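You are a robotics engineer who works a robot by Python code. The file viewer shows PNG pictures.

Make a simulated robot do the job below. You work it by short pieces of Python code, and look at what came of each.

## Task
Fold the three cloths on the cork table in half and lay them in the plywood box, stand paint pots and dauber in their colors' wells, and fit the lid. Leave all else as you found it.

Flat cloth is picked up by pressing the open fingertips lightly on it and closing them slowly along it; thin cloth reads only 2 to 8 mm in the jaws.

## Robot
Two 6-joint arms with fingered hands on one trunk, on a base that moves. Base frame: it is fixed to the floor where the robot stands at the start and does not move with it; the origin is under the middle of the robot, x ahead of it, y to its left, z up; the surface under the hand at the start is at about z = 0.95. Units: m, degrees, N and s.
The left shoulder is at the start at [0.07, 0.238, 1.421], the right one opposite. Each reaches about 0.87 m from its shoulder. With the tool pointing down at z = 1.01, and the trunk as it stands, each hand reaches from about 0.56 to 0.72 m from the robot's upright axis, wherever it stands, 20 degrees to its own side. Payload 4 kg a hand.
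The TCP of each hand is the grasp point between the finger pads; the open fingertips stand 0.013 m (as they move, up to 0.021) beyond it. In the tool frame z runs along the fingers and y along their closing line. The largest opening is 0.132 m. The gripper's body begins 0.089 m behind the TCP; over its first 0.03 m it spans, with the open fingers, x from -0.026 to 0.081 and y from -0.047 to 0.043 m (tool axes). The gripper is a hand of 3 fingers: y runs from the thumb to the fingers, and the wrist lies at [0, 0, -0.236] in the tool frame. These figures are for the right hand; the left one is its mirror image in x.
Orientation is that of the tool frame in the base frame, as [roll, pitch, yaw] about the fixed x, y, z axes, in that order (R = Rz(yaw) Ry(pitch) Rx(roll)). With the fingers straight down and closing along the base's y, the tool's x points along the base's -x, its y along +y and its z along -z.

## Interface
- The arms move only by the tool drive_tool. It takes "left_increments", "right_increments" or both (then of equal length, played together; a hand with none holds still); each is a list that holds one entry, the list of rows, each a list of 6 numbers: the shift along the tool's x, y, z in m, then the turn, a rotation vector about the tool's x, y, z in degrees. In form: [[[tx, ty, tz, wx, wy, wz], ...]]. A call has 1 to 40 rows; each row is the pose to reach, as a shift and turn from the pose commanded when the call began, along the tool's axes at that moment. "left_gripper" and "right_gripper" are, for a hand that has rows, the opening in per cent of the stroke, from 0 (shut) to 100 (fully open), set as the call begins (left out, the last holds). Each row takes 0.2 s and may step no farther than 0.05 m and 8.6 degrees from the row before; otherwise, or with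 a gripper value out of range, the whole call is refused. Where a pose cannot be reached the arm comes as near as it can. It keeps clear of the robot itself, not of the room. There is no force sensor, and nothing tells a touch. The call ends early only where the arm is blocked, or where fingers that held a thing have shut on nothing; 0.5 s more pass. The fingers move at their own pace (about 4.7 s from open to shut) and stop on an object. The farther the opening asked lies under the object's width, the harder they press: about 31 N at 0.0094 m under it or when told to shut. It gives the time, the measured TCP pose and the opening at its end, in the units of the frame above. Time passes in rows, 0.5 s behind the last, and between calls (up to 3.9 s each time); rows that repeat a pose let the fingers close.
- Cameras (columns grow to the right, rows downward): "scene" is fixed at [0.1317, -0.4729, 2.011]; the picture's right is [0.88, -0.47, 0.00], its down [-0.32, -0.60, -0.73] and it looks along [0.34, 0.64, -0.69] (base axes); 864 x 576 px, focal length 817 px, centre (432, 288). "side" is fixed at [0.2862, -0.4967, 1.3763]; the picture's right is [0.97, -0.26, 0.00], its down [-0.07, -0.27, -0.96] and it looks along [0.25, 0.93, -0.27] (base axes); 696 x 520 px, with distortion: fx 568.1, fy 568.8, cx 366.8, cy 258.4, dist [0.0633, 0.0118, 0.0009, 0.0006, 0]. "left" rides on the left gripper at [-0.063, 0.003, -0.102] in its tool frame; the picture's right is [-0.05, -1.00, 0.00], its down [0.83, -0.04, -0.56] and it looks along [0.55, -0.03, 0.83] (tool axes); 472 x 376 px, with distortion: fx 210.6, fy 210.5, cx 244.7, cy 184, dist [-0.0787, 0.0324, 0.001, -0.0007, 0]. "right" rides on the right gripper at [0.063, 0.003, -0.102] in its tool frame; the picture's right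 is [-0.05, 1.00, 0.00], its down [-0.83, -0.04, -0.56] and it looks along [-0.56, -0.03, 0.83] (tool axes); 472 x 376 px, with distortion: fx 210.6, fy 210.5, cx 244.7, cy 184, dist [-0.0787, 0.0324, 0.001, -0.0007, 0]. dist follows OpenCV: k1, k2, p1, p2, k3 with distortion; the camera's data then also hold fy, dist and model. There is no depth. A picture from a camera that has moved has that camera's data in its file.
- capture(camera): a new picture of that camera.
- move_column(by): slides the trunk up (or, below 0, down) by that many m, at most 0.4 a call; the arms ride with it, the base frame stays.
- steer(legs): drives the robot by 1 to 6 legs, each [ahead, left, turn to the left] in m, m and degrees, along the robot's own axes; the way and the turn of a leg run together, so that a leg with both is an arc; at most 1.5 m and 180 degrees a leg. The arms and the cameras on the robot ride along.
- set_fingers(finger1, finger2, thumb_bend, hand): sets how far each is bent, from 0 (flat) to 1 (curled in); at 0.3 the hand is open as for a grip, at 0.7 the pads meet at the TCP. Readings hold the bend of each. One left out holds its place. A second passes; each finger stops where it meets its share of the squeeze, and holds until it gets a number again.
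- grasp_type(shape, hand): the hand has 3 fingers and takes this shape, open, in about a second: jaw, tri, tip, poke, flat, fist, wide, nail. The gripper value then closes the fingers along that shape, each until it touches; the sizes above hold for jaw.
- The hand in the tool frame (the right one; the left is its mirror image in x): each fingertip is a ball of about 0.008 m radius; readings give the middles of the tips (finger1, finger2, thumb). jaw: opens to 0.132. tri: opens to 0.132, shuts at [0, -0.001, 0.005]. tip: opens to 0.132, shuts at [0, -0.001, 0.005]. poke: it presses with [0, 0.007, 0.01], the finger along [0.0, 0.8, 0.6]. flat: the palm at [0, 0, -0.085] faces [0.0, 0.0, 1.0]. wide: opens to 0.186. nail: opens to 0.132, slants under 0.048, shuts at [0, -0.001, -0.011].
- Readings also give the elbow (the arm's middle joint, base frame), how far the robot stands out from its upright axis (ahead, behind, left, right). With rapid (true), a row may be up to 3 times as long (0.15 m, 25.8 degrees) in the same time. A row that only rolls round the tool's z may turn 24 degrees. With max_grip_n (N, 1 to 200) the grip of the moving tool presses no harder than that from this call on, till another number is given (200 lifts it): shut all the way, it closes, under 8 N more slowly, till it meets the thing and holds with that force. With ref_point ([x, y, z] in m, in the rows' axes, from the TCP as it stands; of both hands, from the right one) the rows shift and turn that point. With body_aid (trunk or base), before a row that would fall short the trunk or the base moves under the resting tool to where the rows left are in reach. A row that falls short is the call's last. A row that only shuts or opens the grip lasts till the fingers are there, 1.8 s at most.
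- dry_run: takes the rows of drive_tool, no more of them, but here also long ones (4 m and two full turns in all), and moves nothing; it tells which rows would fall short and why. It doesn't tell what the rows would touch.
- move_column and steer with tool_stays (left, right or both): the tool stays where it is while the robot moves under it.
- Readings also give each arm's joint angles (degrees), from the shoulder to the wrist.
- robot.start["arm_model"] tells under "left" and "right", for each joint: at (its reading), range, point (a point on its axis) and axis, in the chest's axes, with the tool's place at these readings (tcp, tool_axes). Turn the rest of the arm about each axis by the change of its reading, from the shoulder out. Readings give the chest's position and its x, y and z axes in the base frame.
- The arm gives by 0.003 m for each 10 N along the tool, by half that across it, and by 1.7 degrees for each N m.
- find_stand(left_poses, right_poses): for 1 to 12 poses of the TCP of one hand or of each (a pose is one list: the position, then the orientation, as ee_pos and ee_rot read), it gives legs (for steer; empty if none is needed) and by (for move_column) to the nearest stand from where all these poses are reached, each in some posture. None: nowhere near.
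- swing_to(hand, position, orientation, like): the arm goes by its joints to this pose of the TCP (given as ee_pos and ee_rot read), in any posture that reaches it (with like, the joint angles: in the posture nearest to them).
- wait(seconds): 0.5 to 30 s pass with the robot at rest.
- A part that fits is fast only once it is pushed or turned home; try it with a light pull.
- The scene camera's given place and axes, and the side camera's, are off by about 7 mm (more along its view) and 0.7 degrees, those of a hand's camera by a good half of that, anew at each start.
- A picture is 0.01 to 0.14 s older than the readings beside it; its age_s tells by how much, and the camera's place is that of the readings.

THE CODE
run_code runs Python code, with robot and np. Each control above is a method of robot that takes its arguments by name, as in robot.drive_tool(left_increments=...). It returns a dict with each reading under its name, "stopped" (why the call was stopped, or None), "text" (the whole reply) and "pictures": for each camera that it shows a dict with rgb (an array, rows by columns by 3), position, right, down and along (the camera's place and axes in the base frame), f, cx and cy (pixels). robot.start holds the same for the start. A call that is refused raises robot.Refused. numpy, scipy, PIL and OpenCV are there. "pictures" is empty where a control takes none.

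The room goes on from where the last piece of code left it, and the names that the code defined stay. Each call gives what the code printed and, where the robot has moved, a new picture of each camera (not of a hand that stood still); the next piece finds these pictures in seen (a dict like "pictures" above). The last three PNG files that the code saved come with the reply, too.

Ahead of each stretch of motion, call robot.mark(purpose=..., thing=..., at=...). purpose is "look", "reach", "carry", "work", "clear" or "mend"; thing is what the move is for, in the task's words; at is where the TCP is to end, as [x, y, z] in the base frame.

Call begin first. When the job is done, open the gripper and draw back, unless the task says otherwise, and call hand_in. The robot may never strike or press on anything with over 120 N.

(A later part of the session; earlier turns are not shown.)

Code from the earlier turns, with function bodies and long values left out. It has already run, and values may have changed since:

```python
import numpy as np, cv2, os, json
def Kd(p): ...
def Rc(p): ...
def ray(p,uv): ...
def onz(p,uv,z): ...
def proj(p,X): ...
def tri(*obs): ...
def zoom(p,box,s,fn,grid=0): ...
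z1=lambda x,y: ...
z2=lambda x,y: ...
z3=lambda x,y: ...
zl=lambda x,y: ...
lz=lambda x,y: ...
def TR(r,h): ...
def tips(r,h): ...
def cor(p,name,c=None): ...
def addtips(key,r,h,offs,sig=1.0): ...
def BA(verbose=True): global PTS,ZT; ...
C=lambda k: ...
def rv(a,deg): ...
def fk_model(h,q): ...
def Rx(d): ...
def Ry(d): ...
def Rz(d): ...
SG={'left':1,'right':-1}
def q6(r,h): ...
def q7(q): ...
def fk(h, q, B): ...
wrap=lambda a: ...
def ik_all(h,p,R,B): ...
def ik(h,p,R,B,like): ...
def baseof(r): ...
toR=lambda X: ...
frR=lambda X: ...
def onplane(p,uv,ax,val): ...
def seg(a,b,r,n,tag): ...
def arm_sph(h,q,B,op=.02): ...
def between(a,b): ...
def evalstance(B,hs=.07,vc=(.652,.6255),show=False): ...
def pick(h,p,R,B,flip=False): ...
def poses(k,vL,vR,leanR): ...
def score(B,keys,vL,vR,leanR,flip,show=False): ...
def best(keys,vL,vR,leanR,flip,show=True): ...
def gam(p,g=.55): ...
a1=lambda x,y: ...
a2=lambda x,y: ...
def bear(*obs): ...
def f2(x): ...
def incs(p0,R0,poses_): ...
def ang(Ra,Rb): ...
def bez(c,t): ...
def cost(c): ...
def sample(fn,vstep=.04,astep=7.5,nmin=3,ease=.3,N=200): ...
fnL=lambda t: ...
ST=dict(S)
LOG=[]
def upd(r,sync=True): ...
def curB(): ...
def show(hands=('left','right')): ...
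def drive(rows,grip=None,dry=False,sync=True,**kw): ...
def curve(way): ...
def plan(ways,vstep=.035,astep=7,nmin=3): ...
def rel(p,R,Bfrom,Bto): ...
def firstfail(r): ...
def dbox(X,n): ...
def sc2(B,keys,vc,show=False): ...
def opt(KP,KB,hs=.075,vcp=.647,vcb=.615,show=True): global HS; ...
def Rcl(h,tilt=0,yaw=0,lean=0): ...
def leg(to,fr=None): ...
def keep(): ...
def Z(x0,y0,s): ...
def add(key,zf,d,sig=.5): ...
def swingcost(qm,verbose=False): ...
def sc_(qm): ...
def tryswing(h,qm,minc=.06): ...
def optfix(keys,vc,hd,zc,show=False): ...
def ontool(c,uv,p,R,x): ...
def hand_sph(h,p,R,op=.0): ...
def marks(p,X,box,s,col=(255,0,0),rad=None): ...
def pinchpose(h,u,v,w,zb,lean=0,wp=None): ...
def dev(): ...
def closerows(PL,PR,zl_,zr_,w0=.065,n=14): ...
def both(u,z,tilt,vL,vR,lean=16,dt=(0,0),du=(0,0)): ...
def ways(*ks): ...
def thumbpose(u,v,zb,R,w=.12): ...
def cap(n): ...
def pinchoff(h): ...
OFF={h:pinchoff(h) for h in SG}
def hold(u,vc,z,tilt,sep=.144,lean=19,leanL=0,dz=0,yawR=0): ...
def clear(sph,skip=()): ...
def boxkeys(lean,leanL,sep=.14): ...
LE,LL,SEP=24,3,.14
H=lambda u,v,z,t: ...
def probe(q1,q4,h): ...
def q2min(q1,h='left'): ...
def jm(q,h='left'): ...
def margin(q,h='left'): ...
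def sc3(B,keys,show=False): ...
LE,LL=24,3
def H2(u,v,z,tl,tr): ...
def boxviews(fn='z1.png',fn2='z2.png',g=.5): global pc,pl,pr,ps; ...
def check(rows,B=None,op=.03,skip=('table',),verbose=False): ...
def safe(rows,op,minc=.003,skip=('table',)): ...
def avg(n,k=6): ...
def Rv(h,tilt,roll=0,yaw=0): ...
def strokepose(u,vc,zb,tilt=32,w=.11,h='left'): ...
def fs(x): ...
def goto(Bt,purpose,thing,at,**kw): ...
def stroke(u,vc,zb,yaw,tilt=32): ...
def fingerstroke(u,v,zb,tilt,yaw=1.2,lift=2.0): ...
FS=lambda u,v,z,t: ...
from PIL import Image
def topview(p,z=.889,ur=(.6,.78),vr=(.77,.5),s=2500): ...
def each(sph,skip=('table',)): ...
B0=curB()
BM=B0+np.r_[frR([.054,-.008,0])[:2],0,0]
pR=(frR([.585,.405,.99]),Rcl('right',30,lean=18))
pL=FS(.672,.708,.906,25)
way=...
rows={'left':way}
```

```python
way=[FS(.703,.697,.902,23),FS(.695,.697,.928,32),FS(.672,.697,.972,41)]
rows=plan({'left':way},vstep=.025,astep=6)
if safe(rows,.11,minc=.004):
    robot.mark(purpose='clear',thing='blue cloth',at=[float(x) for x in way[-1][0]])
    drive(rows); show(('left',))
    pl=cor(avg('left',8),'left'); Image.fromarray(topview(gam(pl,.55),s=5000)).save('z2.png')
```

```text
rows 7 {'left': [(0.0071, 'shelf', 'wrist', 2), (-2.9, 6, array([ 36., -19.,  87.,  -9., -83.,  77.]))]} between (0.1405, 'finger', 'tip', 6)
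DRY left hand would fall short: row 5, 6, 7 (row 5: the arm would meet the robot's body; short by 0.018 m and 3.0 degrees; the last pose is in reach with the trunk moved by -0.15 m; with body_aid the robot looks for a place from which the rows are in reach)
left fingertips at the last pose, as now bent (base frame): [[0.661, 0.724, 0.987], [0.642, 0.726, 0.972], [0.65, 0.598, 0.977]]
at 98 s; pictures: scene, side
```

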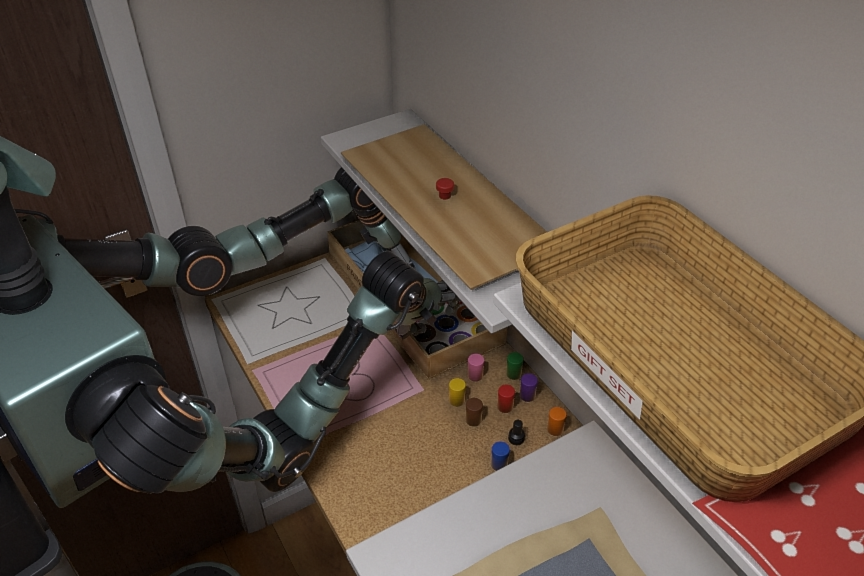

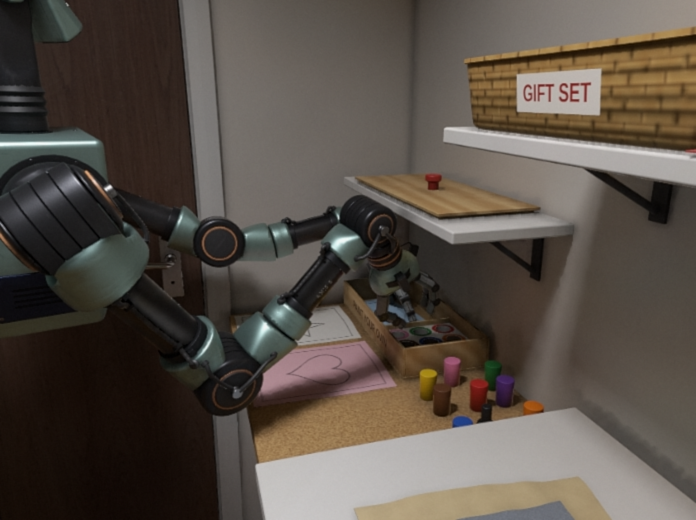

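```python
way=[FS(.703,.699,.902,23.5),FS(.702,.71,.928,34),FS(.695,.728,.968,45)]
rows=plan({'left':way},vstep=.025,astep=6.5)
if safe(rows,.11,minc=.004):
    robot.mark(purpose='clear',thing='blue cloth',at=[float(x) for x in way[-1][0]])
    drive(rows); show(('left',))
    pl=cor(avg('left',8),'left'); Image.fromarray(topview(gam(pl,.55),s=5000)).save('z2.png')
```

```text
rows 7 {'left': [(0.0103, 'shelf', 'wrist', 2), (2.6, 5, array([ 38., -13.,  81.,  -4., -76.,  77.]))]} between (0.1473, 'wrist', 'cam', 0)
t 99.6 stopped None base [-0.012, 0.3947, 15.4] chest [-0.0094  0.3954 15.337   1.2397]
  left room [0.6961 0.6648 0.9771] z-axis [ 0.708 -0.01  -0.706] y-axis [0.049 0.998 0.035] open 0.1102 q [ 37.4 -13.3  83.   -3.7 -76.1  76.7] tips [[-0.0112, 0.0626, 0.0063], [0.012, 0.0632, 0.0057], [0.0, -0.0638, 0.0039]]
at 100 s; pictures: scene, left, side, z2.png
```

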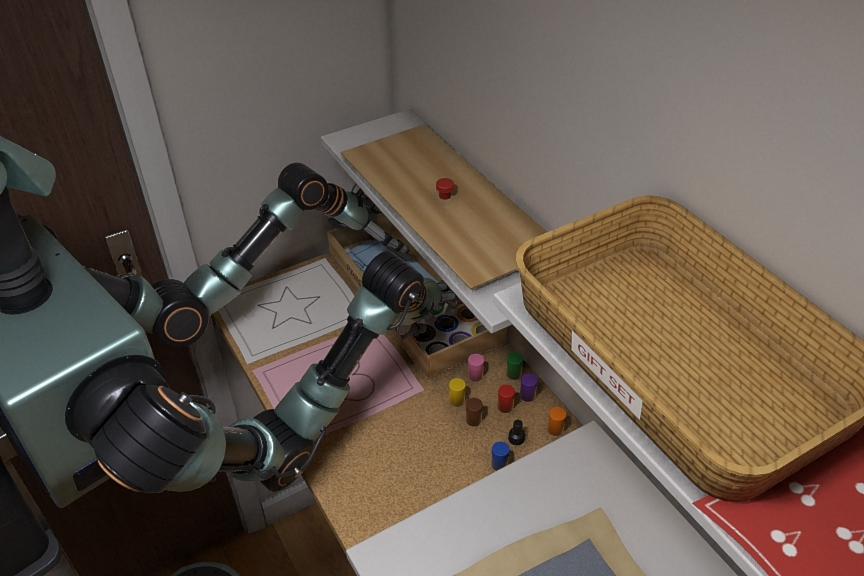

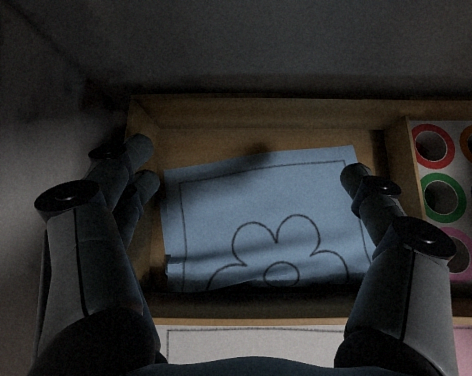

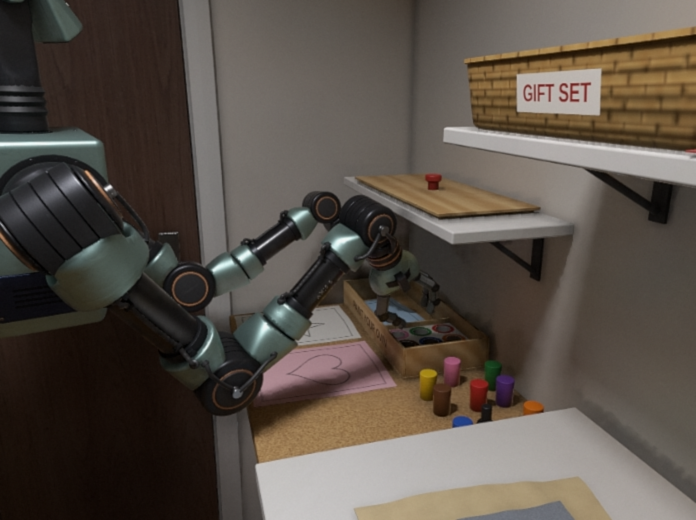

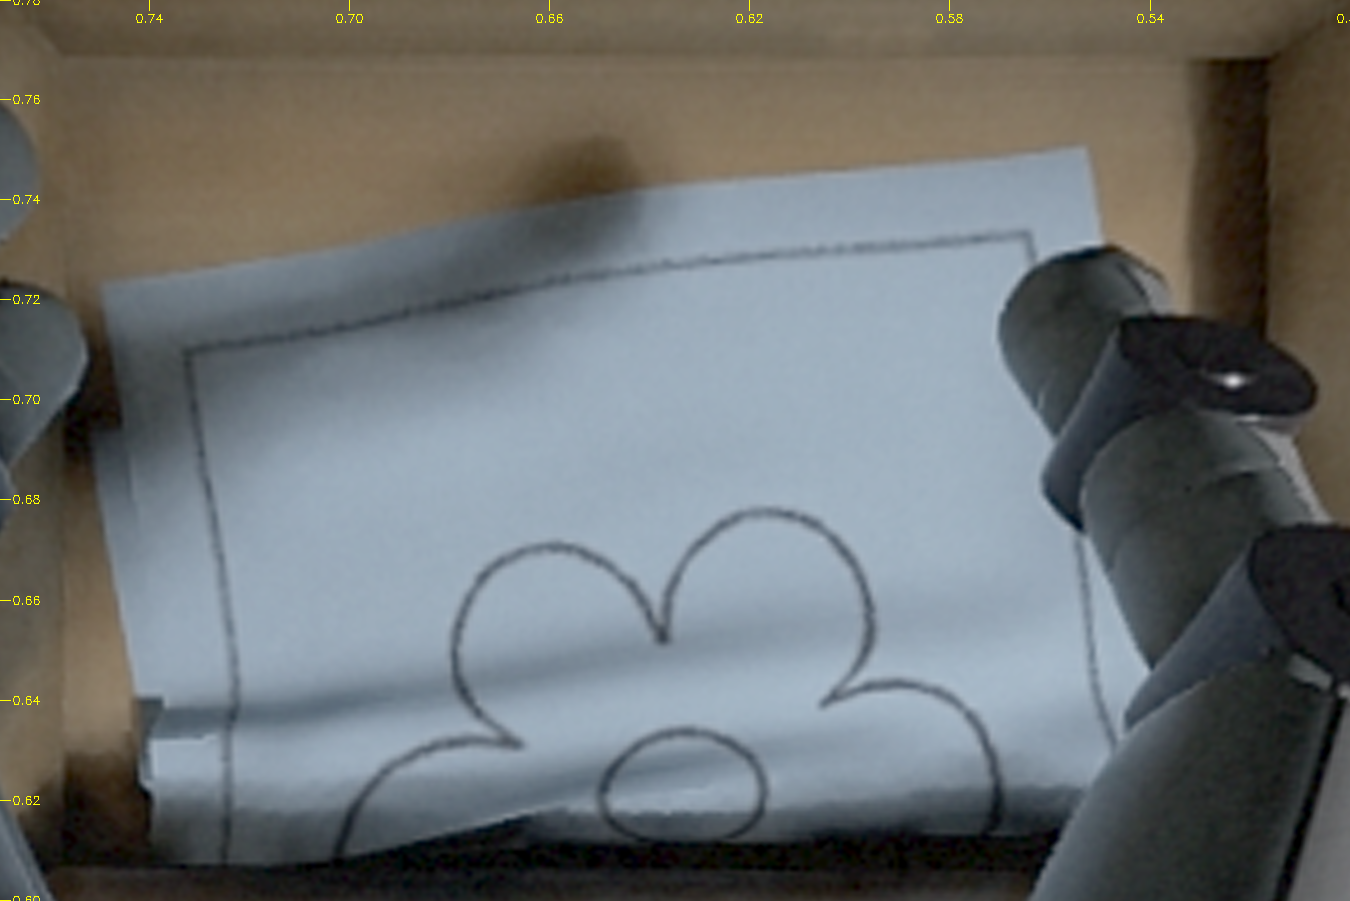

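```python
keep()
pc=cor(avg('scene',10),'scene'); ps=cor(avg('side',10),'side')
zoom(gam(pc,.5),(325,215,405,295),10,'z1.png',10)
zoom(gam(pl,.5),(140,220,380,330),6,'z2.png',10)
zoom(gam(ps,.5),(335,265,435,345),10,'z3.png',10)
```

```text
kept 16 ['scene', 'right', 'left', 'side']
at 100 s; pictures: z1.png, z2.png, z3.png
```

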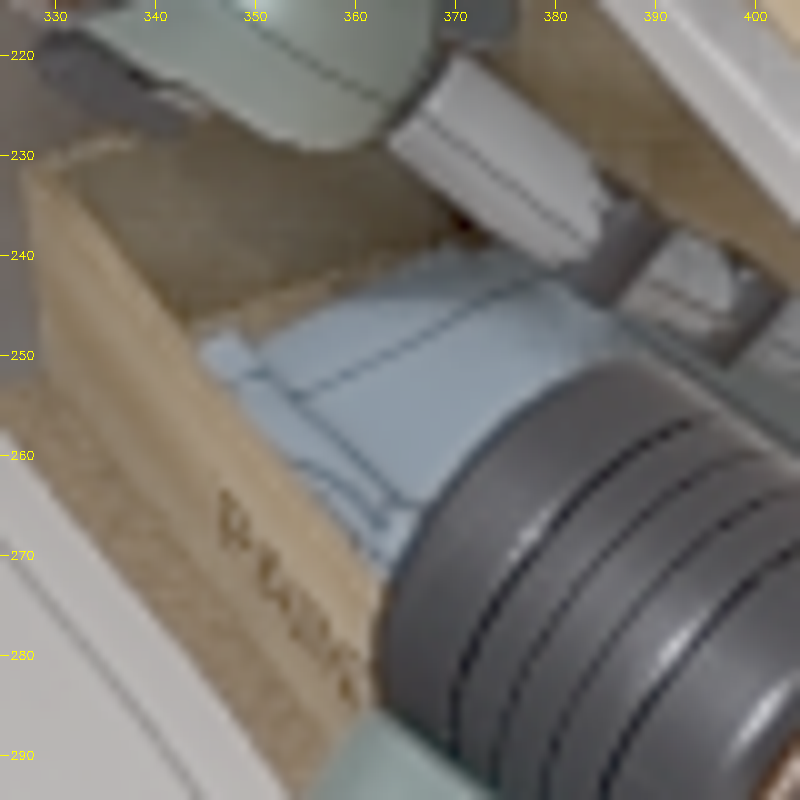

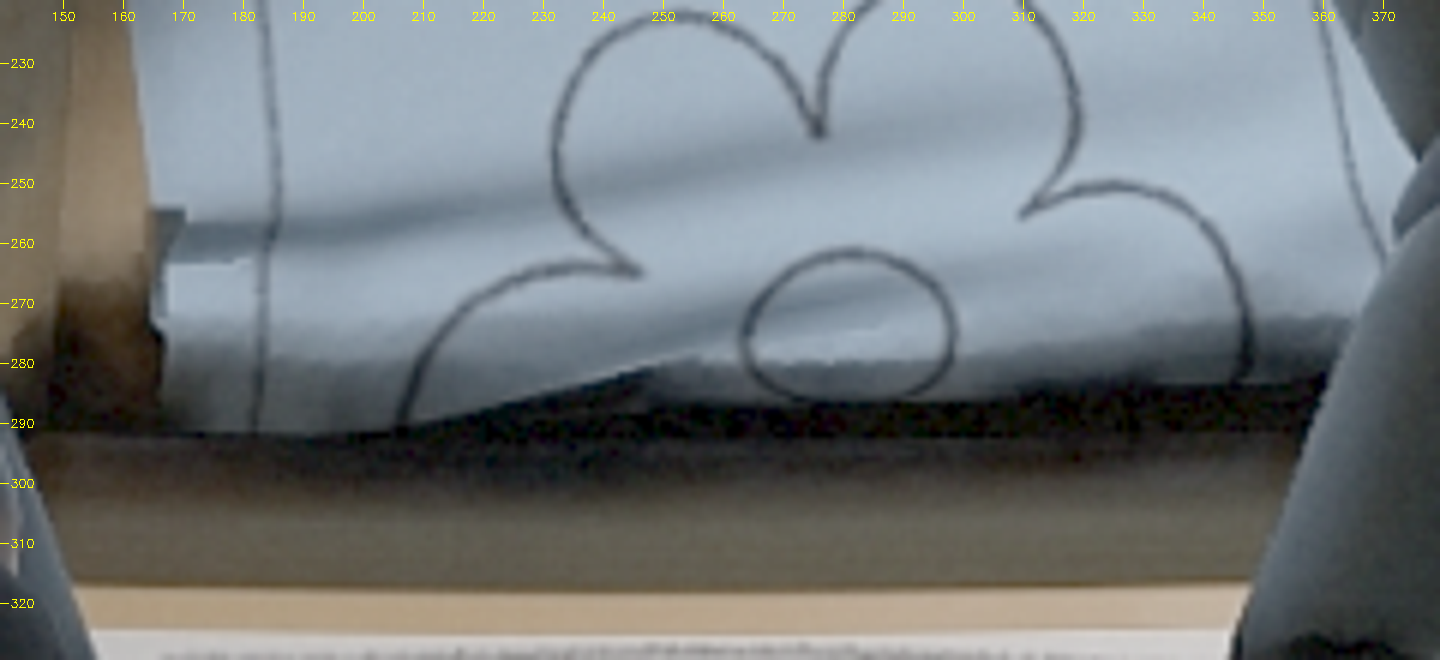

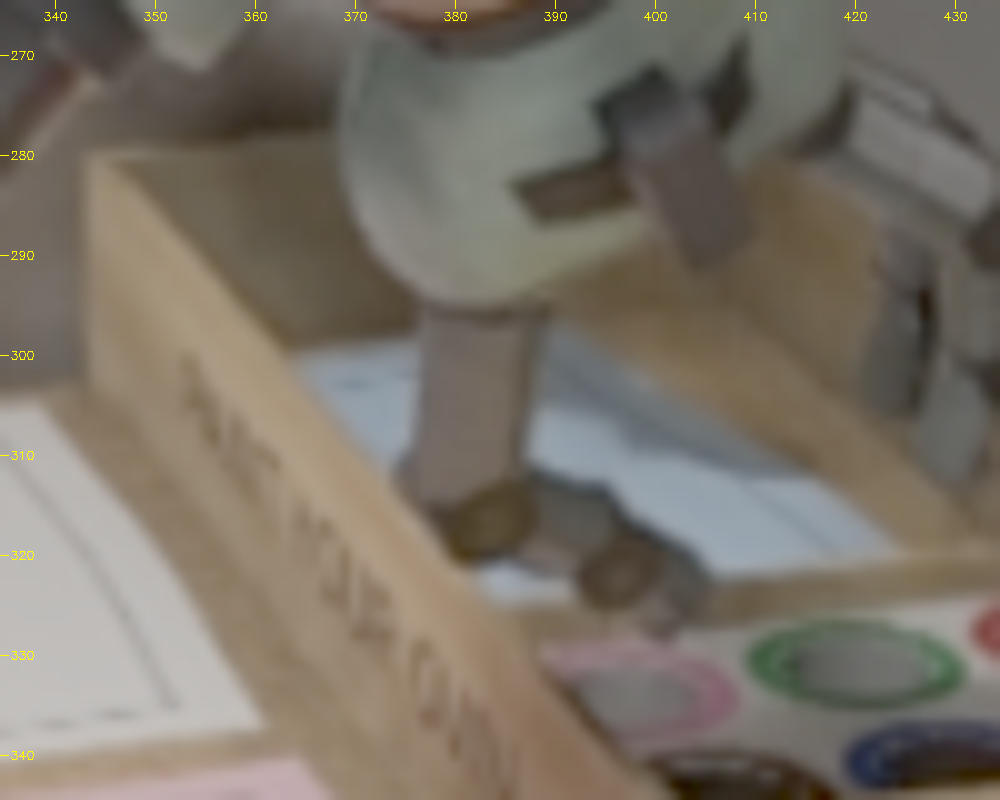

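```python
print(OFF,LE,LL,SEP)
from scipy.optimize import differential_evolution
VC=.631
def keysF(t=34): return [H(.645,VC,1.015,33),H(.69,VC,.972,42),H(.72,VC,.93,t+2),H(.742,VC,.912,t),H(.72,VC,.965,44)]
for t in(30,34,38):
    K=keysF(t)
    r=differential_evolution(lambda x:-sc3(np.r_[x,1.2397],K),[(-.12,.03),(.33,.47),(5,32)],seed=1,maxiter=25,popsize=10,tol=1e-3)
    print(t,r.x.round(4),round(-r.fun,1)); sc3(np.r_[r.x,1.2397],K,True)
```

```text
{'left': array([ 0.    , -0.0102,  0.0014]), 'right': array([ 0.    , -0.0152,  0.0011])} 24 3 0.14
30 [-0.032   0.4681 14.7046] -7.8
   [0.653 0.701 1.022] left [ 45. -20.  82. -16. -94.  -7.] -7.6 (0.0022, 'shelf', 'rings') (0.0035, 'door', 'sh')
   [0.657 0.561 1.024] right [ 38. -20.  92.  -3. -94.  11.] -7.8 (-0.002, 'shelf', 'rings') 
   [0.697 0.701 0.98 ] left [ 42. -19.  75. -14. -76.  -6.] -6.2 (0.0035, 'door', 'sh') (0.0035, 'door', 'sh')
   [0.701 0.561 0.983] right [ 35. -18.  86.  -2. -76.   7.] -3.2 (0.0127, 'shelf', 'wrist') 
   [0.728 0.701 0.937] left [ 56. -16.  47. -12. -72.  -0.] 12.1 (0.0035, 'door', 'sh') (0.0035, 'door', 'sh')
   [0.732 0.561 0.939] right [ 45. -12.  66.   5. -74.  11.] 22.0 (0.0153, 'bback', 'tip') 
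   [0.75  0.701 0.918] left [ 71. -15.  16.  -9. -58.   4.] -1.1 (-0.0034, 'bback', 'finger') (0.0035, 'door', 'sh')
   [0.755 0.561 0.92 ] right [ 50. -10.  53.   8. -69.  11.] 17.7 (-0.0105, 'bback', 'finger') 
   [0.726 0.701 0.973] left [ 46. -18.  66. -13. -69.  -3.] 0.4 (0.0035, 'door', 'sh') (0.0035, 'door', 'sh')
   [0.73  0.561 0.976] right [ 38. -15.  79.   0. -70.   7.] 7.1 (0.0114, 'shelf', 'wrist') 
34 [-0.0477  0.4683 14.0531] -2.1
   [0.653 0.701 1.022] left [ 48. -19.  78. -15. -93.  -6.] -1.5 (0.0022, 'shelf', 'rings') (0.0029, 'door', 'sh')
   [0.657 0.561 1.024] right [ 41. -19.  88.  -2. -92.  12.] -2.1 (-0.002, 'shelf', 'rings') 
   [0.697 0.701 0.98 ] left [ 45. -18.  71. -13. -74.  -4.] -0.2 (-0.0012, 'handle', 'elbow') (-0.0012, 'handle', 'elbow')
   [0.701 0.561 0.983] right [ 38. -17.  81.  -1. -74.   7.] 2.1 (0.0126, 'shelf', 'wrist') 
   [0.727 0.701 0.937] left [ 55. -15.  47. -12. -67.   0.] 13.7 (0.0029, 'door', 'sh') (0.0029, 'door', 'sh')
   [0.732 0.561 0.94 ] right [ 45. -12.  63.   5. -69.   9.] 21.4 (0.0164, 'bback', 'tip') 
   [0.75  0.701 0.919] left [ 70. -14.  16. -10. -53.   5.] -1.2 (-0.0007, 'bback', 'finger') (0.0029, 'door', 'sh')
   [0.754 0.561 0.921] right [ 51. -10.  50.   8. -63.   9.] 16.1 (-0.0085, 'bback', 'finger') 
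   [0.726 0.701 0.973] left [ 49. -17.  61. -13. -66.  -2.] 6.3 (0.0029, 'door', 'sh') (0.0029, 'door', 'sh')
   [0.73  0.561 0.976] right [ 41. -14.  73.   1. -68.   7.] 11.9 (0.0114, 'shelf', 'wrist') 
38 [-0.0507  0.4528 15.8413] 0.4
   [0.653 0.701 1.022] left [ 50. -19.  74. -14. -91.  -6.] 0.6 (0.0022, 'shelf', 'rings') (0.0156, 'handle', 'elbow')
   [0.657 0.561 1.024] right [ 41. -18.  87.  -2. -91.  13.] 0.4 (-0.002, 'shelf', 'rings') 
   [0.697 0.701 0.98 ] left [ 47. -18.  67. -12. -72.  -5.] 1.8 (0.0041, 'handle', 'elbow') (0.0041, 'handle', 'elbow')
   [0.701 0.561 0.983] right [ 38. -16.  80.  -1. -73.   9.] 4.6 (0.0121, 'shelf', 'wrist') 
   [0.727 0.701 0.938] left [ 54. -16.  47. -11. -62.  -1.] 11.8 (0.0177, 'door', 'sh') (0.0177, 'door', 'sh')
   [0.731 0.561 0.94 ] right [ 42. -13.  66.   3. -65.   9.] 18.7 (0.017, 'bback', 'tip') 
   [0.749 0.701 0.919] left [ 68. -15.  19. -10. -49.   3.] 0.5 (0.0013, 'bback', 'tip') (0.0119, 'frame', 'elbow')
   [0.753 0.561 0.922] right [ 48. -10.  54.   6. -61.   9.] 18.2 (-0.0056, 'bback', 'finger') 
   [0.726 0.701 0.973] left [ 51. -17.  56. -11. -64.  -3.] 8.2 (0.0093, 'shelf', 'wrist') (0.0113, 'handle', 'elbow')
   [0.73  0.561 0.976] right [ 42. -14.  72.   1. -67.   8.] 14.4 (0.0119, 'shelf', 'wrist')
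at 100 s; pictures: none, as the robot has not moved
```

```python
def keysF(t=38,ue=.735): return [H(.695,VC,.998,46),H(.72,VC,.945,t+4),H(ue,VC,.913,t),H(.722,VC,.972,48)]
for t,zr in((34,(1.2396,1.2398)),(38,(1.2396,1.2398)),(34,(1.15,1.4))):
    K=keysF(t)
    r=differential_evolution(lambda x:-sc3(x,K),[(-.12,.03),(.33,.47),(5,32),zr],seed=1,maxiter=30,popsize=10,tol=1e-3)
    print(t,r.x.round(4),round(-r.fun,1)); sc3(r.x,K,True)
```

```text
34 [-0.0482  0.4542 15.395   1.2397] 0.1
   [0.701 0.701 1.006] left [ 46. -18.  72. -12. -72.  -5.] 0.2 (0.0058, 'handle', 'elbow') (0.0058, 'handle', 'elbow')
   [0.705 0.561 1.01 ] right [ 38. -17.  83.  -3. -73.   7.] 0.1 (0.0045, 'shelf', 'wrist') 
   [0.727 0.701 0.952] left [ 55. -16.  48. -11. -66.  -1.] 13.4 (0.006, 'shelf', 'wrist') (0.0166, 'door', 'sh')
   [0.731 0.561 0.955] right [ 45. -13.  66.   3. -69.  10.] 19.7 (0.015, 'shelf', 'wrist') 
   [0.743 0.701 0.92 ] left [ 69. -14.  18.  -9. -54.   3.] 0.1 (0.0063, 'bback', 'finger') (0.0109, 'frame', 'elbow')
   [0.747 0.561 0.922] right [ 50. -11.  53.   6. -65.  11.] 17.6 (-0.0017, 'bback', 'finger') 
   [0.728 0.701 0.981] left [ 48. -17.  62. -11. -62.  -3.] 5.3 (0.0032, 'handle', 'elbow') (0.0032, 'handle', 'elbow')
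   [0.731 0.561 0.984] right [ 40. -15.  75.  -1. -64.   6.] 8.5 (0.0184, 'shelf', 'wrist') 
38 [-0.0512  0.4408 16.8647  1.2397] 2.4
   [0.701 0.701 1.006] left [ 47. -18.  68. -11. -71.  -6.] 2.4 (0.0105, 'handle', 'elbow') (0.0105, 'handle', 'elbow')
   [0.705 0.561 1.01 ] right [ 39. -17.  82.  -3. -72.   8.] 2.4 (0.0041, 'shelf', 'wrist') 
   [0.727 0.701 0.953] left [ 54. -16.  49. -10. -62.  -3.] 11.8 (0.0195, 'handle', 'elbow') (0.0195, 'handle', 'elbow')
   [0.731 0.561 0.956] right [ 42. -13.  69.   1. -66.  10.] 16.7 (0.0196, 'bback', 'tip') 
   [0.742 0.701 0.92 ] left [ 66. -15.  23.  -9. -51.   1.] 2.4 (0.0083, 'bback', 'tip') (0.0191, 'frame', 'elbow')
   [0.746 0.561 0.923] right [ 47. -11.  57.   4. -62.  11.] 19.4 (0.001, 'bback', 'finger') 
   [0.728 0.701 0.981] left [ 50. -17.  58. -10. -61.  -4.] 7.5 (0.0097, 'handle', 'elbow') (0.0097, 'handle', 'elbow')
   [0.731 0.561 0.984] right [ 40. -14.  74.  -1. -64.   8.] 10.7 (0.0189, 'shelf', 'wrist') 
34 [-0.041   0.4318 17.9319  1.1508] 5.3
   [0.701 0.701 1.006] left [ 55. -18.  72. -10. -81.  -6.] 5.4 (0.0163, 'shelf', 'rings') (0.0187, 'handle', 'upper')
   [0.705 0.561 1.01 ] right [ 47. -18.  87.  -6. -84.  11.] 5.3 (0.0034, 'shelf', 'wrist') 
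   [0.727 0.701 0.952] left [ 63. -16.  50.  -9. -76.  -3.] 15.6 (0.0062, 'shelf', 'wrist') (0.013, 'handle', 'upper')
   [0.731 0.561 0.955] right [ 50. -13.  73.   1. -81.  14.] 23.3 (0.0159, 'shelf', 'wrist') 
   [0.743 0.701 0.92 ] left [ 72. -15.  29.  -7. -67.  -1.] 5.4 (0.0063, 'bback', 'finger') (0.0243, 'frame', 'elbow')
   [0.747 0.561 0.922] right [ 53. -11.  63.   4. -77.  15.] 22.5 (-0.0017, 'bback', 'finger') 
   [0.728 0.701 0.981] left [ 56. -17.  64.  -9. -72.  -5.] 8.2 (0.0157, 'handle', 'upper') (0.0157, 'handle', 'upper')
   [0.731 0.561 0.984] right [ 46. -16.  81.  -4. -76.  10.] 12.1 (0.0189, 'shelf', 'wrist')
at 100 s; pictures: none, as the robot has not moved
```

```python
VC=.622
def keysF(t=38,ue=.733): return [H(.712,VC,.985,49),H(.725,VC,.945,t+5),H(ue,VC,.913,t),H(.722,VC,.972,48)]
for t,zr in((38,(1.2396,1.2398)),(41,(1.2396,1.2398))):
    K=keysF(t)
    r=differential_evolution(lambda x:-sc3(x,K),[(-.12,.03),(.33,.47),(5,32),zr],seed=1,maxiter=30,popsize=10,tol=1e-3)
    print(t,r.x.round(4),round(-r.fun,1)); sc3(r.x,K,True)
def pinchkeys(uL,uR,vc,w=.04,zb=.8875):
    return {'left':pinchpose('left',uL,vc+.075,w,zb),'right':pinchpose('right',uR,vc-.075,w,zb,16)}
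K=[pinchkeys(.462,.460,.647),pinchkeys(.462,.460,.647,.018),pinchkeys(.47,.47,.647,zb=.92),H(.52,.64,1.0,25),H(.60,.63,.99,49)]
for hd in(17,20,23):
    r=differential_evolution(lambda x:-sc3(x,K),[(-.22,-.08),(.33,.47),(hd,hd+.01),(1.2396,1.2398)],seed=1,maxiter=25,popsize=10,tol=1e-3)
    print(hd,r.x.round(4),round(-r.fun,1)); sc3(r.x,K,True)
```

```text
38 [-0.0514  0.4335 16.385   1.2398] 4.8
   [0.718 0.692 0.994] left [ 47. -17.  65. -10. -64.  -5.] 4.8 (0.0149, 'handle', 'elbow') (0.0149, 'handle', 'elbow')
   [0.721 0.552 0.997] right [ 39. -16.  78.  -3. -65.   7.] 4.8 (0.0146, 'shelf', 'wrist') 
   [0.732 0.692 0.953] left [ 54. -15.  49. -10. -60.  -2.] 13.0 (0.0212, 'bback', 'tip') (0.0247, 'handle', 'elbow')
   [0.735 0.552 0.956] right [ 43. -13.  67.   1. -64.   9.] 16.8 (0.0154, 'bback', 'tip') 
   [0.74  0.692 0.92 ] left [ 63. -14.  28.  -9. -54.   1.] 4.9 (0.0103, 'bback', 'tip') (0.0292, 'frame', 'elbow')
   [0.744 0.552 0.923] right [ 47. -11.  57.   4. -62.  10.] 19.4 (0.0029, 'bback', 'finger') 
   [0.728 0.692 0.981] left [ 50. -16.  59. -10. -61.  -4.] 8.1 (0.0158, 'handle', 'elbow') (0.0158, 'handle', 'elbow')
   [0.731 0.552 0.984] right [ 40. -15.  74.  -1. -63.   7.] 10.0 (0.0188, 'shelf', 'wrist') 
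41 [-0.0534  0.4254 17.2232  1.2397] 6.1
   [0.718 0.692 0.994] left [ 49. -17.  62. -10. -63.  -5.] 6.2 (0.0183, 'handle', 'elbow') (0.0183, 'handle', 'elbow')
   [0.721 0.552 0.997] right [ 39. -16.  78.  -3. -65.   8.] 6.1 (0.0143, 'shelf', 'wrist') 
   [0.731 0.692 0.953] left [ 53. -16.  50.  -9. -57.  -3.] 11.9 (0.0213, 'handle', 'elbow') (0.0213, 'handle', 'elbow')
   [0.735 0.552 0.957] right [ 41. -13.  69.  -0. -61.   9.] 14.5 (0.0165, 'bback', 'tip') 
   [0.74  0.692 0.921] left [ 61. -15.  30.  -9. -51.  -1.] 6.1 (0.0107, 'bback', 'tip') (0.0354, 'frame', 'elbow')
   [0.744 0.552 0.924] right [ 45. -12.  59.   3. -59.  10.] 20.4 (0.0041, 'bback', 'tip') 
   [0.728 0.692 0.981] left [ 51. -16.  56.  -9. -60.  -4.] 9.4 (0.0182, 'shelf', 'wrist') (0.0201, 'handle', 'elbow')
   [0.731 0.552 0.984] right [ 41. -14.  73.  -2. -63.   8.] 11.3 (0.0189, 'shelf', 'wrist') 
17 [-0.187   0.4475 17.0014  1.2398] 3.6
   [0.463 0.722 0.892] left [ 65. -13.  29.  -5. -94.  -3.] 5.5 (0.009, 'wall', 'wrist') (0.009, 'wall', 'wrist')
   [0.46  0.572 0.894] right [  44.  -16.   66.    1. -101.   25.] 8.1 (0.0897, 'bfront', 'finger') 
   [0.463 0.722 0.892] left [ 64. -13.  31.  -6. -94.  -3.] 6.4 (0.009, 'wall', 'wrist') (0.009, 'wall', 'wrist')
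   [0.46  0.572 0.894] right [  41.  -17.   69.   -1. -100.   24.] 3.6 (0.092, 'bfront', 'finger') 
   [0.471 0.722 0.925] left [ 70. -13.  25.  -4. -95.  -3.] 3.6 (0.0088, 'door', 'elbow') (0.0088, 'door', 'elbow')
   [0.47  0.572 0.926] right [  48.  -16.   65.    2. -103.   26.] 11.5 (0.0841, 'bfront', 'finger') 
   [0.529 0.71  1.006] left [ 59. -17.  56. -11. -91.  -4.] 11.0 (0.0171, 'door', 'sh') (0.0171, 'door', 'sh')
   [0.533 0.57  1.007] right [ 47. -14.  77.   4. -93.  18.] 18.5 (0.0736, 'bfront', 'tip') 
   [0.606 0.7   0.999] left [ 53. -18.  54. -11. -59.  -2.] 5.5 (0.0119, 'handle', 'elbow') (0.0119, 'handle', 'elbow')
   [0.609 0.56  1.002] right [ 42. -12.  74.   1. -65.   7.] 19.6 (0.0412, 'bfront', 'tip') 
20 [-0.1743  0.4282 20.0006  1.2397] 2.0
   [0.463 0.722 0.892] left [ 66. -14.  27.  -6. -93.  -5.] 4.3 (0.0091, 'wall', 'wrist') (0.0091, 'wall', 'wrist')
   [0.46  0.572 0.894] right [  41.  -16.   71.    0. -102.   27.] 6.6 (0.0897, 'bfront', 'finger') 
   [0.463 0.722 0.892] left [ 65. -14.  29.  -6. -93.  -5.] 5.3 (0.0091, 'wall', 'wrist') (0.0091, 'wall', 'wrist')
   [0.46  0.572 0.894] right [  39.  -17.   74.   -2. -101.   26.] 2.0 (0.092, 'bfront', 'finger') 
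   [0.471 0.722 0.925] left [ 71. -14.  22.  -4. -93.  -4.] 2.0 (0.0091, 'wall', 'wrist') (0.0091, 'wall', 'wrist')
   [0.47  0.572 0.926] right [  45.  -15.   70.    2. -105.   28.] 9.7 (0.0841, 'bfront', 'finger') 
   [0.529 0.71  1.006] left [ 59. -18.  55. -11. -90.  -6.] 7.6 (0.0336, 'wall', 'wrist') (0.0336, 'wall', 'wrist')
   [0.533 0.57  1.007] right [ 45. -14.  81.   3. -95.  20.] 17.5 (0.0736, 'bfront', 'tip') 
   [0.606 0.7   0.999] left [ 54. -19.  53. -10. -59.  -5.] 2.0 (0.0206, 'handle', 'elbow') (0.0206, 'handle', 'elbow')
   [0.609 0.56  1.002] right [ 40. -12.  79.  -1. -67.  10.] 18.6 (0.0412, 'bfront', 'tip') 
23 [-0.1606  0.406  23.003   1.2396] -0.3
   [0.463 0.722 0.892] left [ 67. -15.  24.  -6. -91.  -7.] 2.9 (0.0091, 'wall', 'wrist') (0.0091, 'wall', 'wrist')
   [0.46  0.572 0.894] right [  39.  -16.   75.   -1. -103.   29.] 4.5 (0.0897, 'bfront', 'finger') 
   [0.463 0.722 0.892] left [ 66. -15.  26.  -6. -92.  -7.] 4.1 (0.0091, 'wall', 'wrist') (0.0091, 'wall', 'wrist')
   [0.46  0.572 0.894] right [  37.  -17.   78.   -3. -102.   28.] -0.3 (0.092, 'bfront', 'finger') 
   [0.471 0.722 0.925] left [ 74. -15.  17.  -4. -91.  -6.] -0.3 (0.0091, 'wall', 'wrist') (0.0091, 'wall', 'wrist')
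   [0.47  0.572 0.926] right [  43.  -15.   74.    1. -107.   30.] 8.3 (0.0841, 'bfront', 'finger') 
   [0.529 0.71  1.006] left [ 59. -19.  55. -10. -90.  -8.] 5.3 (0.0336, 'wall', 'wrist') (0.0336, 'wall', 'wrist')
   [0.533 0.57  1.007] right [ 43. -14.  85.   1. -96.  22.] 15.4 (0.0736, 'bfront', 'tip') 
   [0.606 0.7   0.999] left [ 54. -20.  53.  -8. -59.  -7.] -0.3 (0.0311, 'handle', 'elbow') (0.0311, 'handle', 'elbow')
   [0.609 0.56  1.002] right [ 37. -12.  83.  -4. -68.  12.] 16.5 (0.0412, 'bfront', 'tip')
at 100 s; pictures: none, as the robot has not moved
```

```python
BF=np.array([-.052,.429,16.8,1.2397])
START=lambda vc=VC:H(.708,vc,1.0,51)
def relk(k,A,B_): return {h:rel(*k[h],A,B_) for h in k}
print(sc3(BF,[START()]+keysF(40)[1:],True))
K=[pinchkeys(.462,.460,.43),pinchkeys(.462,.460,.43,.018),pinchkeys(.465,.465,.43,zb=.905),H(.50,.425,.97,16),H(.54,.42,1.005,33)]
r=differential_evolution(lambda x:-sc3(np.r_[x,16.8,1.2397],K),[(-.22,-.08),(.15,.3)],seed=1,maxiter=25,popsize=10,tol=1e-3)
BPp=np.r_[r.x,16.8,1.2397]; print(BPp,-r.fun); sc3(BPp,K,True)
k=relk(START(),BF,BPp); print([toR(k[h][0]+k[h][1]@OFF[h]).round(3) for h in SG], toR(np.r_[BF[:2]-BPp[:2],0]))
def steercheck(Bs,ops=None,n=12,skip=('table',)):
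    B=curB(); Q={h:q6(ST,h) for h in SG}; w={h:(9,) for h in SG}
    for Bt in Bs:
        for f in np.linspace(0,1,n):
            for h in SG:
                c=clear(arm_sph(h,Q[h],B+(Bt-B)*f,ST[h+'_opening']),skip)
                if c[0]<w[h][0]: w[h]=c+(round(f,2),)
        B=Bt
    print('  steer',w); return min(x[0] for x in w.values())
steercheck([BPp])
```

```text
[0.713 0.692 1.009] left [ 46. -17.  68. -10. -64.  -6.] 3.2 (0.0179, 'handle', 'elbow') (0.0179, 'handle', 'elbow')
   [0.717 0.552 1.012] right [ 38. -17.  81.  -4. -66.   6.] 1.3 (0.0121, 'shelf', 'wrist') 
   [0.731 0.692 0.953] left [ 53. -15.  50. -10. -58.  -3.] 12.0 (0.0212, 'handle', 'elbow') (0.0212, 'handle', 'elbow')
   [0.735 0.552 0.956] right [ 42. -14.  68.   0. -62.   9.] 14.8 (0.0161, 'bback', 'tip') 
   [0.74  0.692 0.921] left [ 61. -14.  31.  -9. -53.  -0.] 6.5 (0.0105, 'bback', 'tip') (0.0334, 'frame', 'elbow')
   [0.744 0.552 0.923] right [ 45. -12.  58.   3. -60.  10.] 20.2 (0.004, 'bback', 'tip') 
   [0.728 0.692 0.981] left [ 50. -16.  57. -10. -61.  -4.] 8.9 (0.018, 'handle', 'elbow') (0.018, 'handle', 'elbow')
   [0.731 0.552 0.984] right [ 41. -15.  74.  -2. -63.   8.] 10.4 (0.0189, 'shelf', 'wrist') 
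1.2735141386208397
[-0.1796  0.2382 16.8     1.2397] 5.249802155205501
   [0.463 0.505 0.892] left [ 65. -14.  29.  -6. -94.  -3.] 5.3 (0.0848, 'bfront', 'finger') (0.1919, 'handle', 'elbow')
   [0.46  0.355 0.894] right [  43.  -16.   67.    2. -101.   24.] 9.7 (0.0902, 'bfront', 'finger') 
   [0.463 0.505 0.892] left [ 64. -14.  30.  -6. -94.  -3.] 6.2 (0.0852, 'bfront', 'finger') (0.1905, 'handle', 'elbow')
   [0.46  0.355 0.894] right [  41.  -17.   70.   -0. -100.   23.] 5.2 (0.0928, 'bfront', 'finger') 
   [0.466 0.505 0.91 ] left [ 67. -14.  29.  -5. -95.  -2.] 5.3 (0.083, 'bfront', 'finger') (0.1955, 'handle', 'elbow')
   [0.465 0.355 0.911] right [  45.  -16.   66.    2. -103.   25.] 12.3 (0.0873, 'bfront', 'finger') 
   [0.509 0.495 0.974] left [ 62. -17.  47. -11. -94.  -2.] 13.6 (0.0791, 'bfront', 'tip') (0.2046, 'handle', 'elbow')
   [0.514 0.355 0.975] right [ 48. -12.  72.   8. -97.  21.] 18.1 (0.0731, 'bfront', 'tip') 
   [0.548 0.49  1.012] left [ 56. -18.  60. -12. -84.  -3.] 5.3 (0.0727, 'bfront', 'tip') (0.2084, 'handle', 'elbow')
   [0.552 0.35  1.014] right [ 45. -14.  79.   2. -87.  14.] 17.9 (0.07, 'bfront', 'tip') 
[array([0.572, 0.507, 1.   ]), array([0.572, 0.367, 1.   ])] [0.1355 0.1853 0.    ]
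  steer {'left': (0.0175, 'bfront', 'tip', np.float64(0.45)), 'right': (0.0201, 'shelf', 'rings', np.float64(0.0))}
at 100 s; pictures: none, as the robot has not moved
```

```python
BF=np.array([-.053,.427,16.8,1.2397])
goto(BPp,'reach','pink cloth',frR([.461,.43,.893])); show()
keep()
```

```text
leg [-0.20721389974626372, -0.10376140756878081, 1.4629720914729187]
t 102.0 stopped None base [-0.1888, 0.2399, 16.9] chest [-0.1807  0.2393 16.9182  1.2397]
  left room [0.5108 0.5351 0.9771] z-axis [ 0.708  0.011 -0.706] y-axis [0.02  0.999 0.035] open 0.1102 q [ 37.5 -13.3  82.9  -3.7 -76.2  76.7] tips [[-0.0112, 0.0626, 0.0063], [0.012, 0.0632, 0.0057], [0.0, -0.0638, 0.0039]]
  right room [0.4603 0.265  0.9894] z-axis [ 0.468  0.318 -0.825] y-axis [0.866 0.021 0.499] open 0.0408 q [  29.2  -11.8  107.    -0.8 -103.2   10.6] tips [[0.0121, 0.0276, 0.005], [-0.0118, 0.0278, 0.0048], [-0.0002, -0.0292, 0.004]]
kept 17 ['scene', 'right', 'left', 'side']
at 102 s; pictures: scene, right, left, side
```

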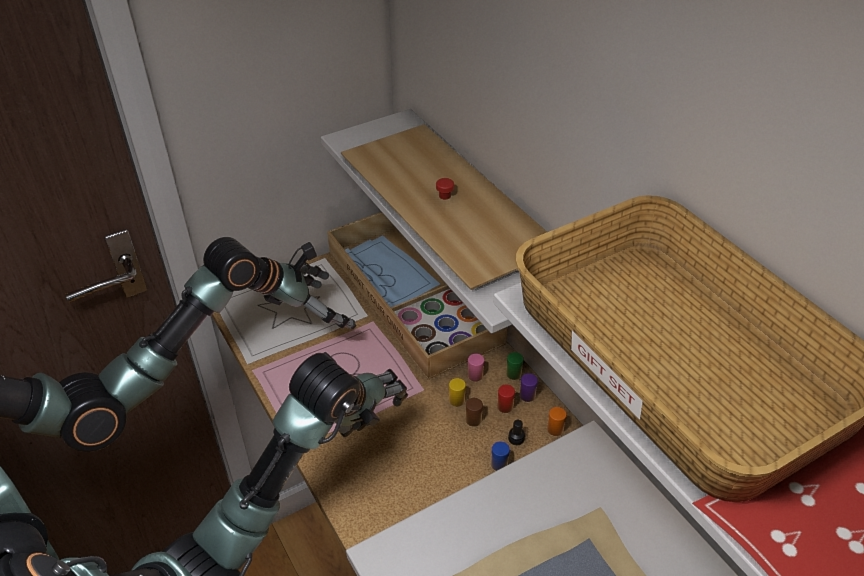

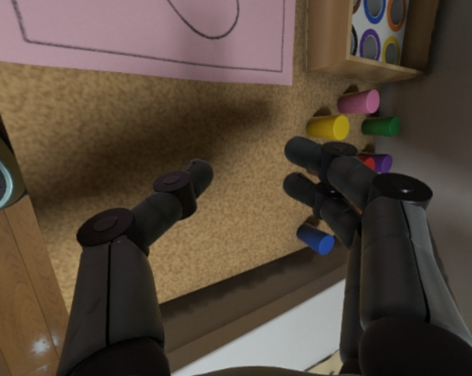

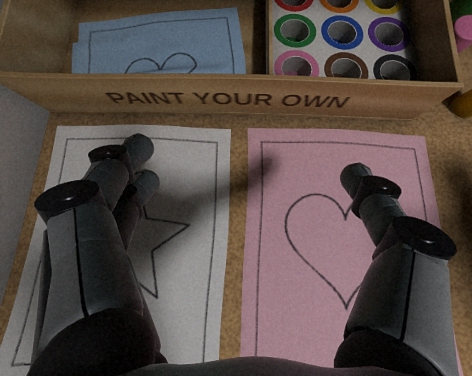

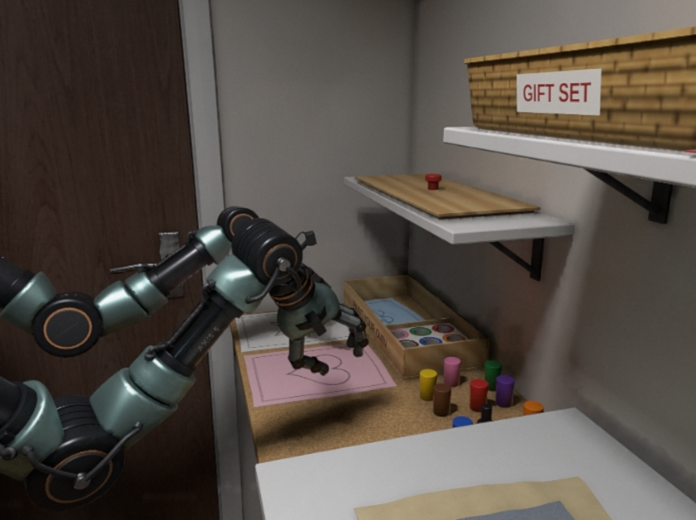

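```python
pl=cor(avg('left',6),'left'); pr=cor(avg('right',6),'right')
a=topview(gam(pl,.6),z=.883,ur=(.31,.62),vr=(.78,.31),s=2200); b=topview(gam(pr,.6),z=.883,ur=(.31,.62),vr=(.56,.31),s=2200)
PK=[(0.3364,0.339),(0.3378,0.5375),(0.5834,0.3362),(0.5857,0.5342),(0.3364,0.5564),(0.3378,0.7544),(0.583,0.5536),(0.5858,0.7522)]
for im,v0 in((a,.78),(b,.56)):
    for u,v in PK: cv2.circle(im,(int((v0-v)*2200),int((.62-u)*2200)),4,(255,0,0),1)
Image.fromarray(np.hstack([a,b])).save('z1.png')
for L in LOG:
    if 39<L['time']<48: print(L['time'],[(toR(tips(L,h)).round(4).tolist(),L[h+'_opening']) for h in SG])
```

```text
39.9 [([[0.4823, 0.2654, 0.8898], [0.4818, 0.289, 0.8901], [0.4251, 0.2775, 0.8905]], 0.04), ([[0.4637, 0.1551, 0.9273], [0.4645, 0.1327, 0.9203], [0.4529, 0.1438, 0.9213]], 0.0086)]
44.4 [([[0.4513, 0.2652, 0.8912], [0.4513, 0.2887, 0.8903], [0.4371, 0.2774, 0.8914]], 0.0081), ([[0.4651, 0.1553, 0.9269], [0.4649, 0.1332, 0.9201], [0.4533, 0.1443, 0.9211]], 0.0086)]
47.6 [([[0.5416, 0.2746, 1.039], [0.5419, 0.2981, 1.0382], [0.5286, 0.2867, 1.0331]], 0.0075), ([[0.5377, 0.1562, 1.0418], [0.5422, 0.1336, 1.0354], [0.5303, 0.1459, 1.0327]], 0.0088)]
at 102 s; pictures: z1.png
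```

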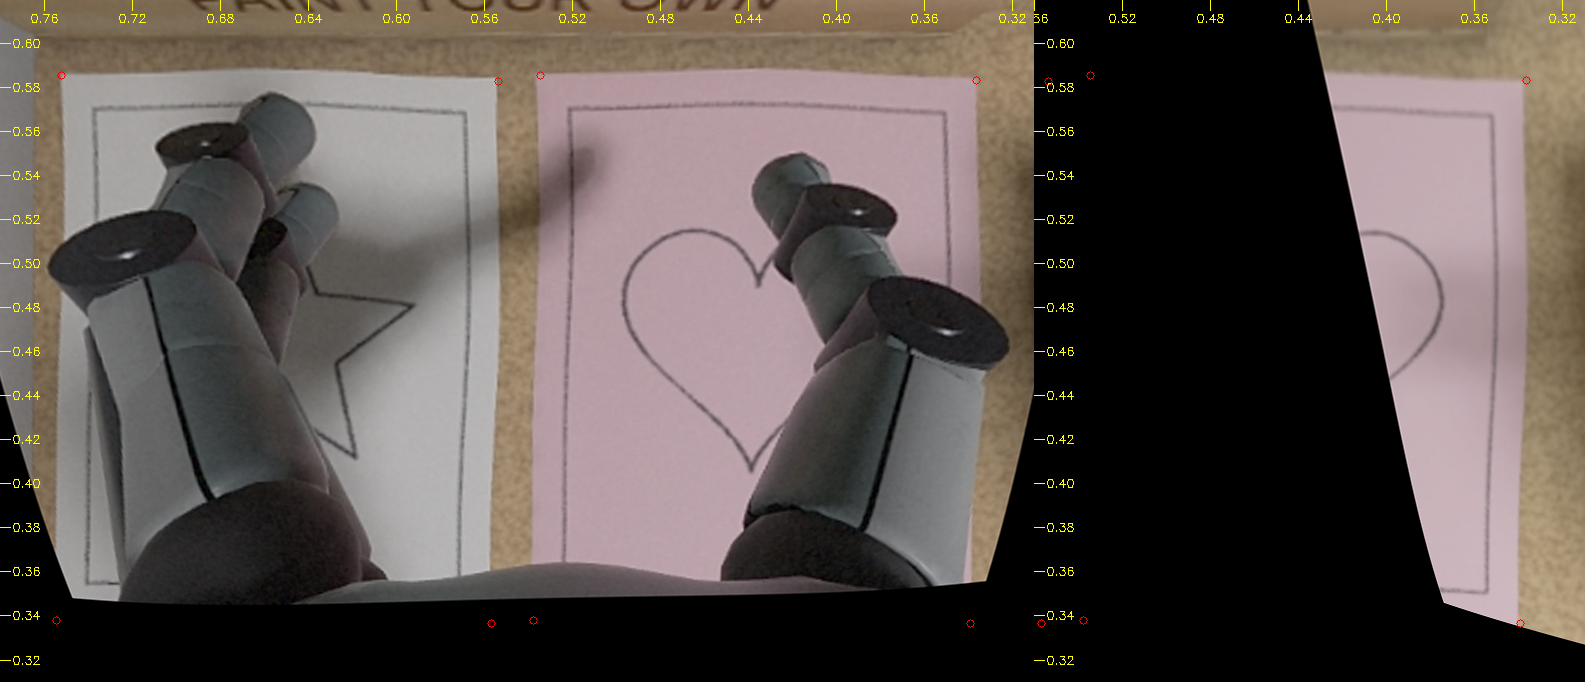

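```python
PL,PR=(.462,.505),(.4605,.36)
def pk(zb,w=.04,du=0): return {'left':pinchpose('left',PL[0]+du,PL[1],w,zb),'right':pinchpose('right',PR[0]+du,PR[1],w,zb,16)}
mid={'left':(frR([.475,.508,.94]),Rcl('left',10)@Rz(-12)),'right':(frR([.468,.335,.945]),Rcl('right',9,lean=17))}
print(pick('left',*mid['left'],curB()))
rows=plan(ways(mid,pk(.902),pk(.8875)),vstep=.03,astep=8)
if safe(rows,.05):
    for h in SG: print(h,[round(float(toR(r_[0])[2]),3) for r_ in rows[h]])
    check(rows,op=.05,verbose=True)
```

```text
[ 57.505  -14.5591  50.8015  -7.3587 -98.9998   7.3594]
  rows 16 {'left': [(0.0741, 'bfront', 'finger', 15), (2.7, 0, array([ 38., -13.,  83.,  -3., -77.,  75.]))], 'right': [(0.079, 'bfront', 'finger', 15), (2.8, 0, array([  29.,  -12.,  107.,   -1., -103.,   11.]))]} between (0.0109, 'cam', 'cam', 14)
left [0.977, 0.976, 0.975, 0.973, 0.971, 0.968, 0.966, 0.962, 0.958, 0.954, 0.948, 0.941, 0.93, 0.914, 0.899, 0.892]
right [0.989, 0.987, 0.985, 0.982, 0.978, 0.975, 0.971, 0.966, 0.961, 0.955, 0.948, 0.939, 0.926, 0.911, 0.898, 0.894]
    0 left [0.51  0.535 0.977] [ 38. -13.  83.  -3. -77.  75.] (0.0793, 'bfront', 'tip')
    0 right [0.461 0.266 0.989] [  29.  -12.  107.   -1. -103.   11.] (0.1043, 'white', 'fore')
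    1 left [0.509 0.533 0.976] [ 38. -13.  82.  -3. -79.  71.] (0.0789, 'bfront', 'tip')
    1 right [0.461 0.27  0.987] [  30.  -12.  105.   -1. -104.   11.] (0.1046, 'white', 'fore')
    2 left [0.506 0.531 0.975] [ 40. -13.  81.  -2. -81.  65.] (0.0782, 'bfront', 'tip')
    2 right [0.462 0.276 0.985] [  31.  -13.  103.   -1. -105.   12.] (0.1054, 'white', 'fore')
    3 left [0.503 0.528 0.973] [ 42. -12.  79.  -1. -84.  59.] (0.0773, 'bfront', 'tip')
    3 right [0.463 0.282 0.982] [  33.  -13.  100.   -1. -105.   14.] (0.1065, 'white', 'fore')
    4 left [0.5   0.525 0.971] [ 43. -12.  76.  -1. -87.  52.] (0.0764, 'bfront', 'tip')
    4 right [0.464 0.289 0.978] [  34.  -13.   98.   -1. -106.   15.] (0.1079, 'white', 'fore')
    5 left [0.497 0.523 0.968] [ 45. -13.  74.  -1. -90.  45.] (0.0756, 'bfront', 'tip')
    5 right [0.465 0.296 0.975] [  36.  -13.   95.   -1. -107.   16.] (0.1095, 'white', 'fore')
    6 left [0.494 0.52  0.966] [ 47. -13.  71.  -2. -92.  39.] (0.075, 'bfront', 'tip')
    6 right [0.466 0.302 0.971] [  37.  -14.   92.   -0. -107.   17.] (0.1087, 'bfront', 'tip')
    7 left [0.491 0.518 0.962] [ 49. -13.  68.  -3. -94.  32.] (0.0747, 'bfront', 'tip')
    7 right [0.467 0.309 0.966] [  38.  -14.   89.    0. -107.   18.] (0.104, 'bfront', 'tip')
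    8 left [0.488 0.515 0.958] [ 51. -14.  65.  -5. -95.  26.] (0.075, 'bfront', 'tip')
    8 right [0.467 0.317 0.961] [  40.  -14.   86.    0. -107.   20.] (0.0998, 'bfront', 'tip')
    9 left [0.484 0.513 0.954] [ 53. -14.  61.  -6. -97.  19.] (0.0761, 'bfront', 'tip')
    9 right [0.467 0.324 0.955] [  41.  -14.   82.    1. -107.   21.] (0.0963, 'bfront', 'tip')
    10 left [0.48  0.51  0.948] [ 55. -15.  57.  -7. -98.  13.] (0.0784, 'bfront', 'tip')
    10 right [0.468 0.332 0.948] [  42.  -14.   79.    1. -107.   22.] (0.0915, 'bfront', 'finger')
    11 left [0.475 0.508 0.941] [ 57. -15.  51.  -7. -99.   8.] (0.0784, 'bfront', 'finger')
    11 right [0.468 0.341 0.939] [  44.  -15.   75.    2. -106.   23.] (0.0867, 'bfront', 'finger')
    12 left [0.469 0.506 0.93 ] [ 61. -14.  43.  -7. -99.   2.] (0.0793, 'bfront', 'finger')
    12 right [0.464 0.352 0.926] [  45.  -16.   70.    2. -104.   24.] (0.0845, 'bfront', 'finger')
    13 left [0.464 0.505 0.914] [ 65. -14.  33.  -6. -97.  -2.] (0.0759, 'bfront', 'finger')
    13 right [0.461 0.36  0.911] [  45.  -16.   67.    2. -103.   25.] (0.0813, 'bfront', 'finger')
    14 left [0.463 0.505 0.899] [ 66. -14.  28.  -6. -94.  -2.] (0.0742, 'bfront', 'finger')
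    14 right [0.461 0.36  0.898] [  44.  -16.   66.    2. -101.   25.] (0.0793, 'bfront', 'finger')
    15 left [0.463 0.505 0.892] [ 66. -14.  27.  -6. -93.  -2.] (0.0741, 'bfront', 'finger')
    15 right [0.461 0.36  0.894] [  44.  -16.   66.    2. -101.   24.] (0.079, 'bfront', 'finger')
  rows 16 {'left': [(0.0741, 'bfront', 'finger', 15), (2.7, 0, array([ 38., -13.,  83.,  -3., -77.,  75.]))], 'right': [(0.079, 'bfront', 'finger', 15), (2.8, 0, array([  29.,  -12.,  107.,   -1., -103.,   11.]))]} between (0.0109, 'cam', 'cam', 14)
at 102 s; pictures: scene, side
```

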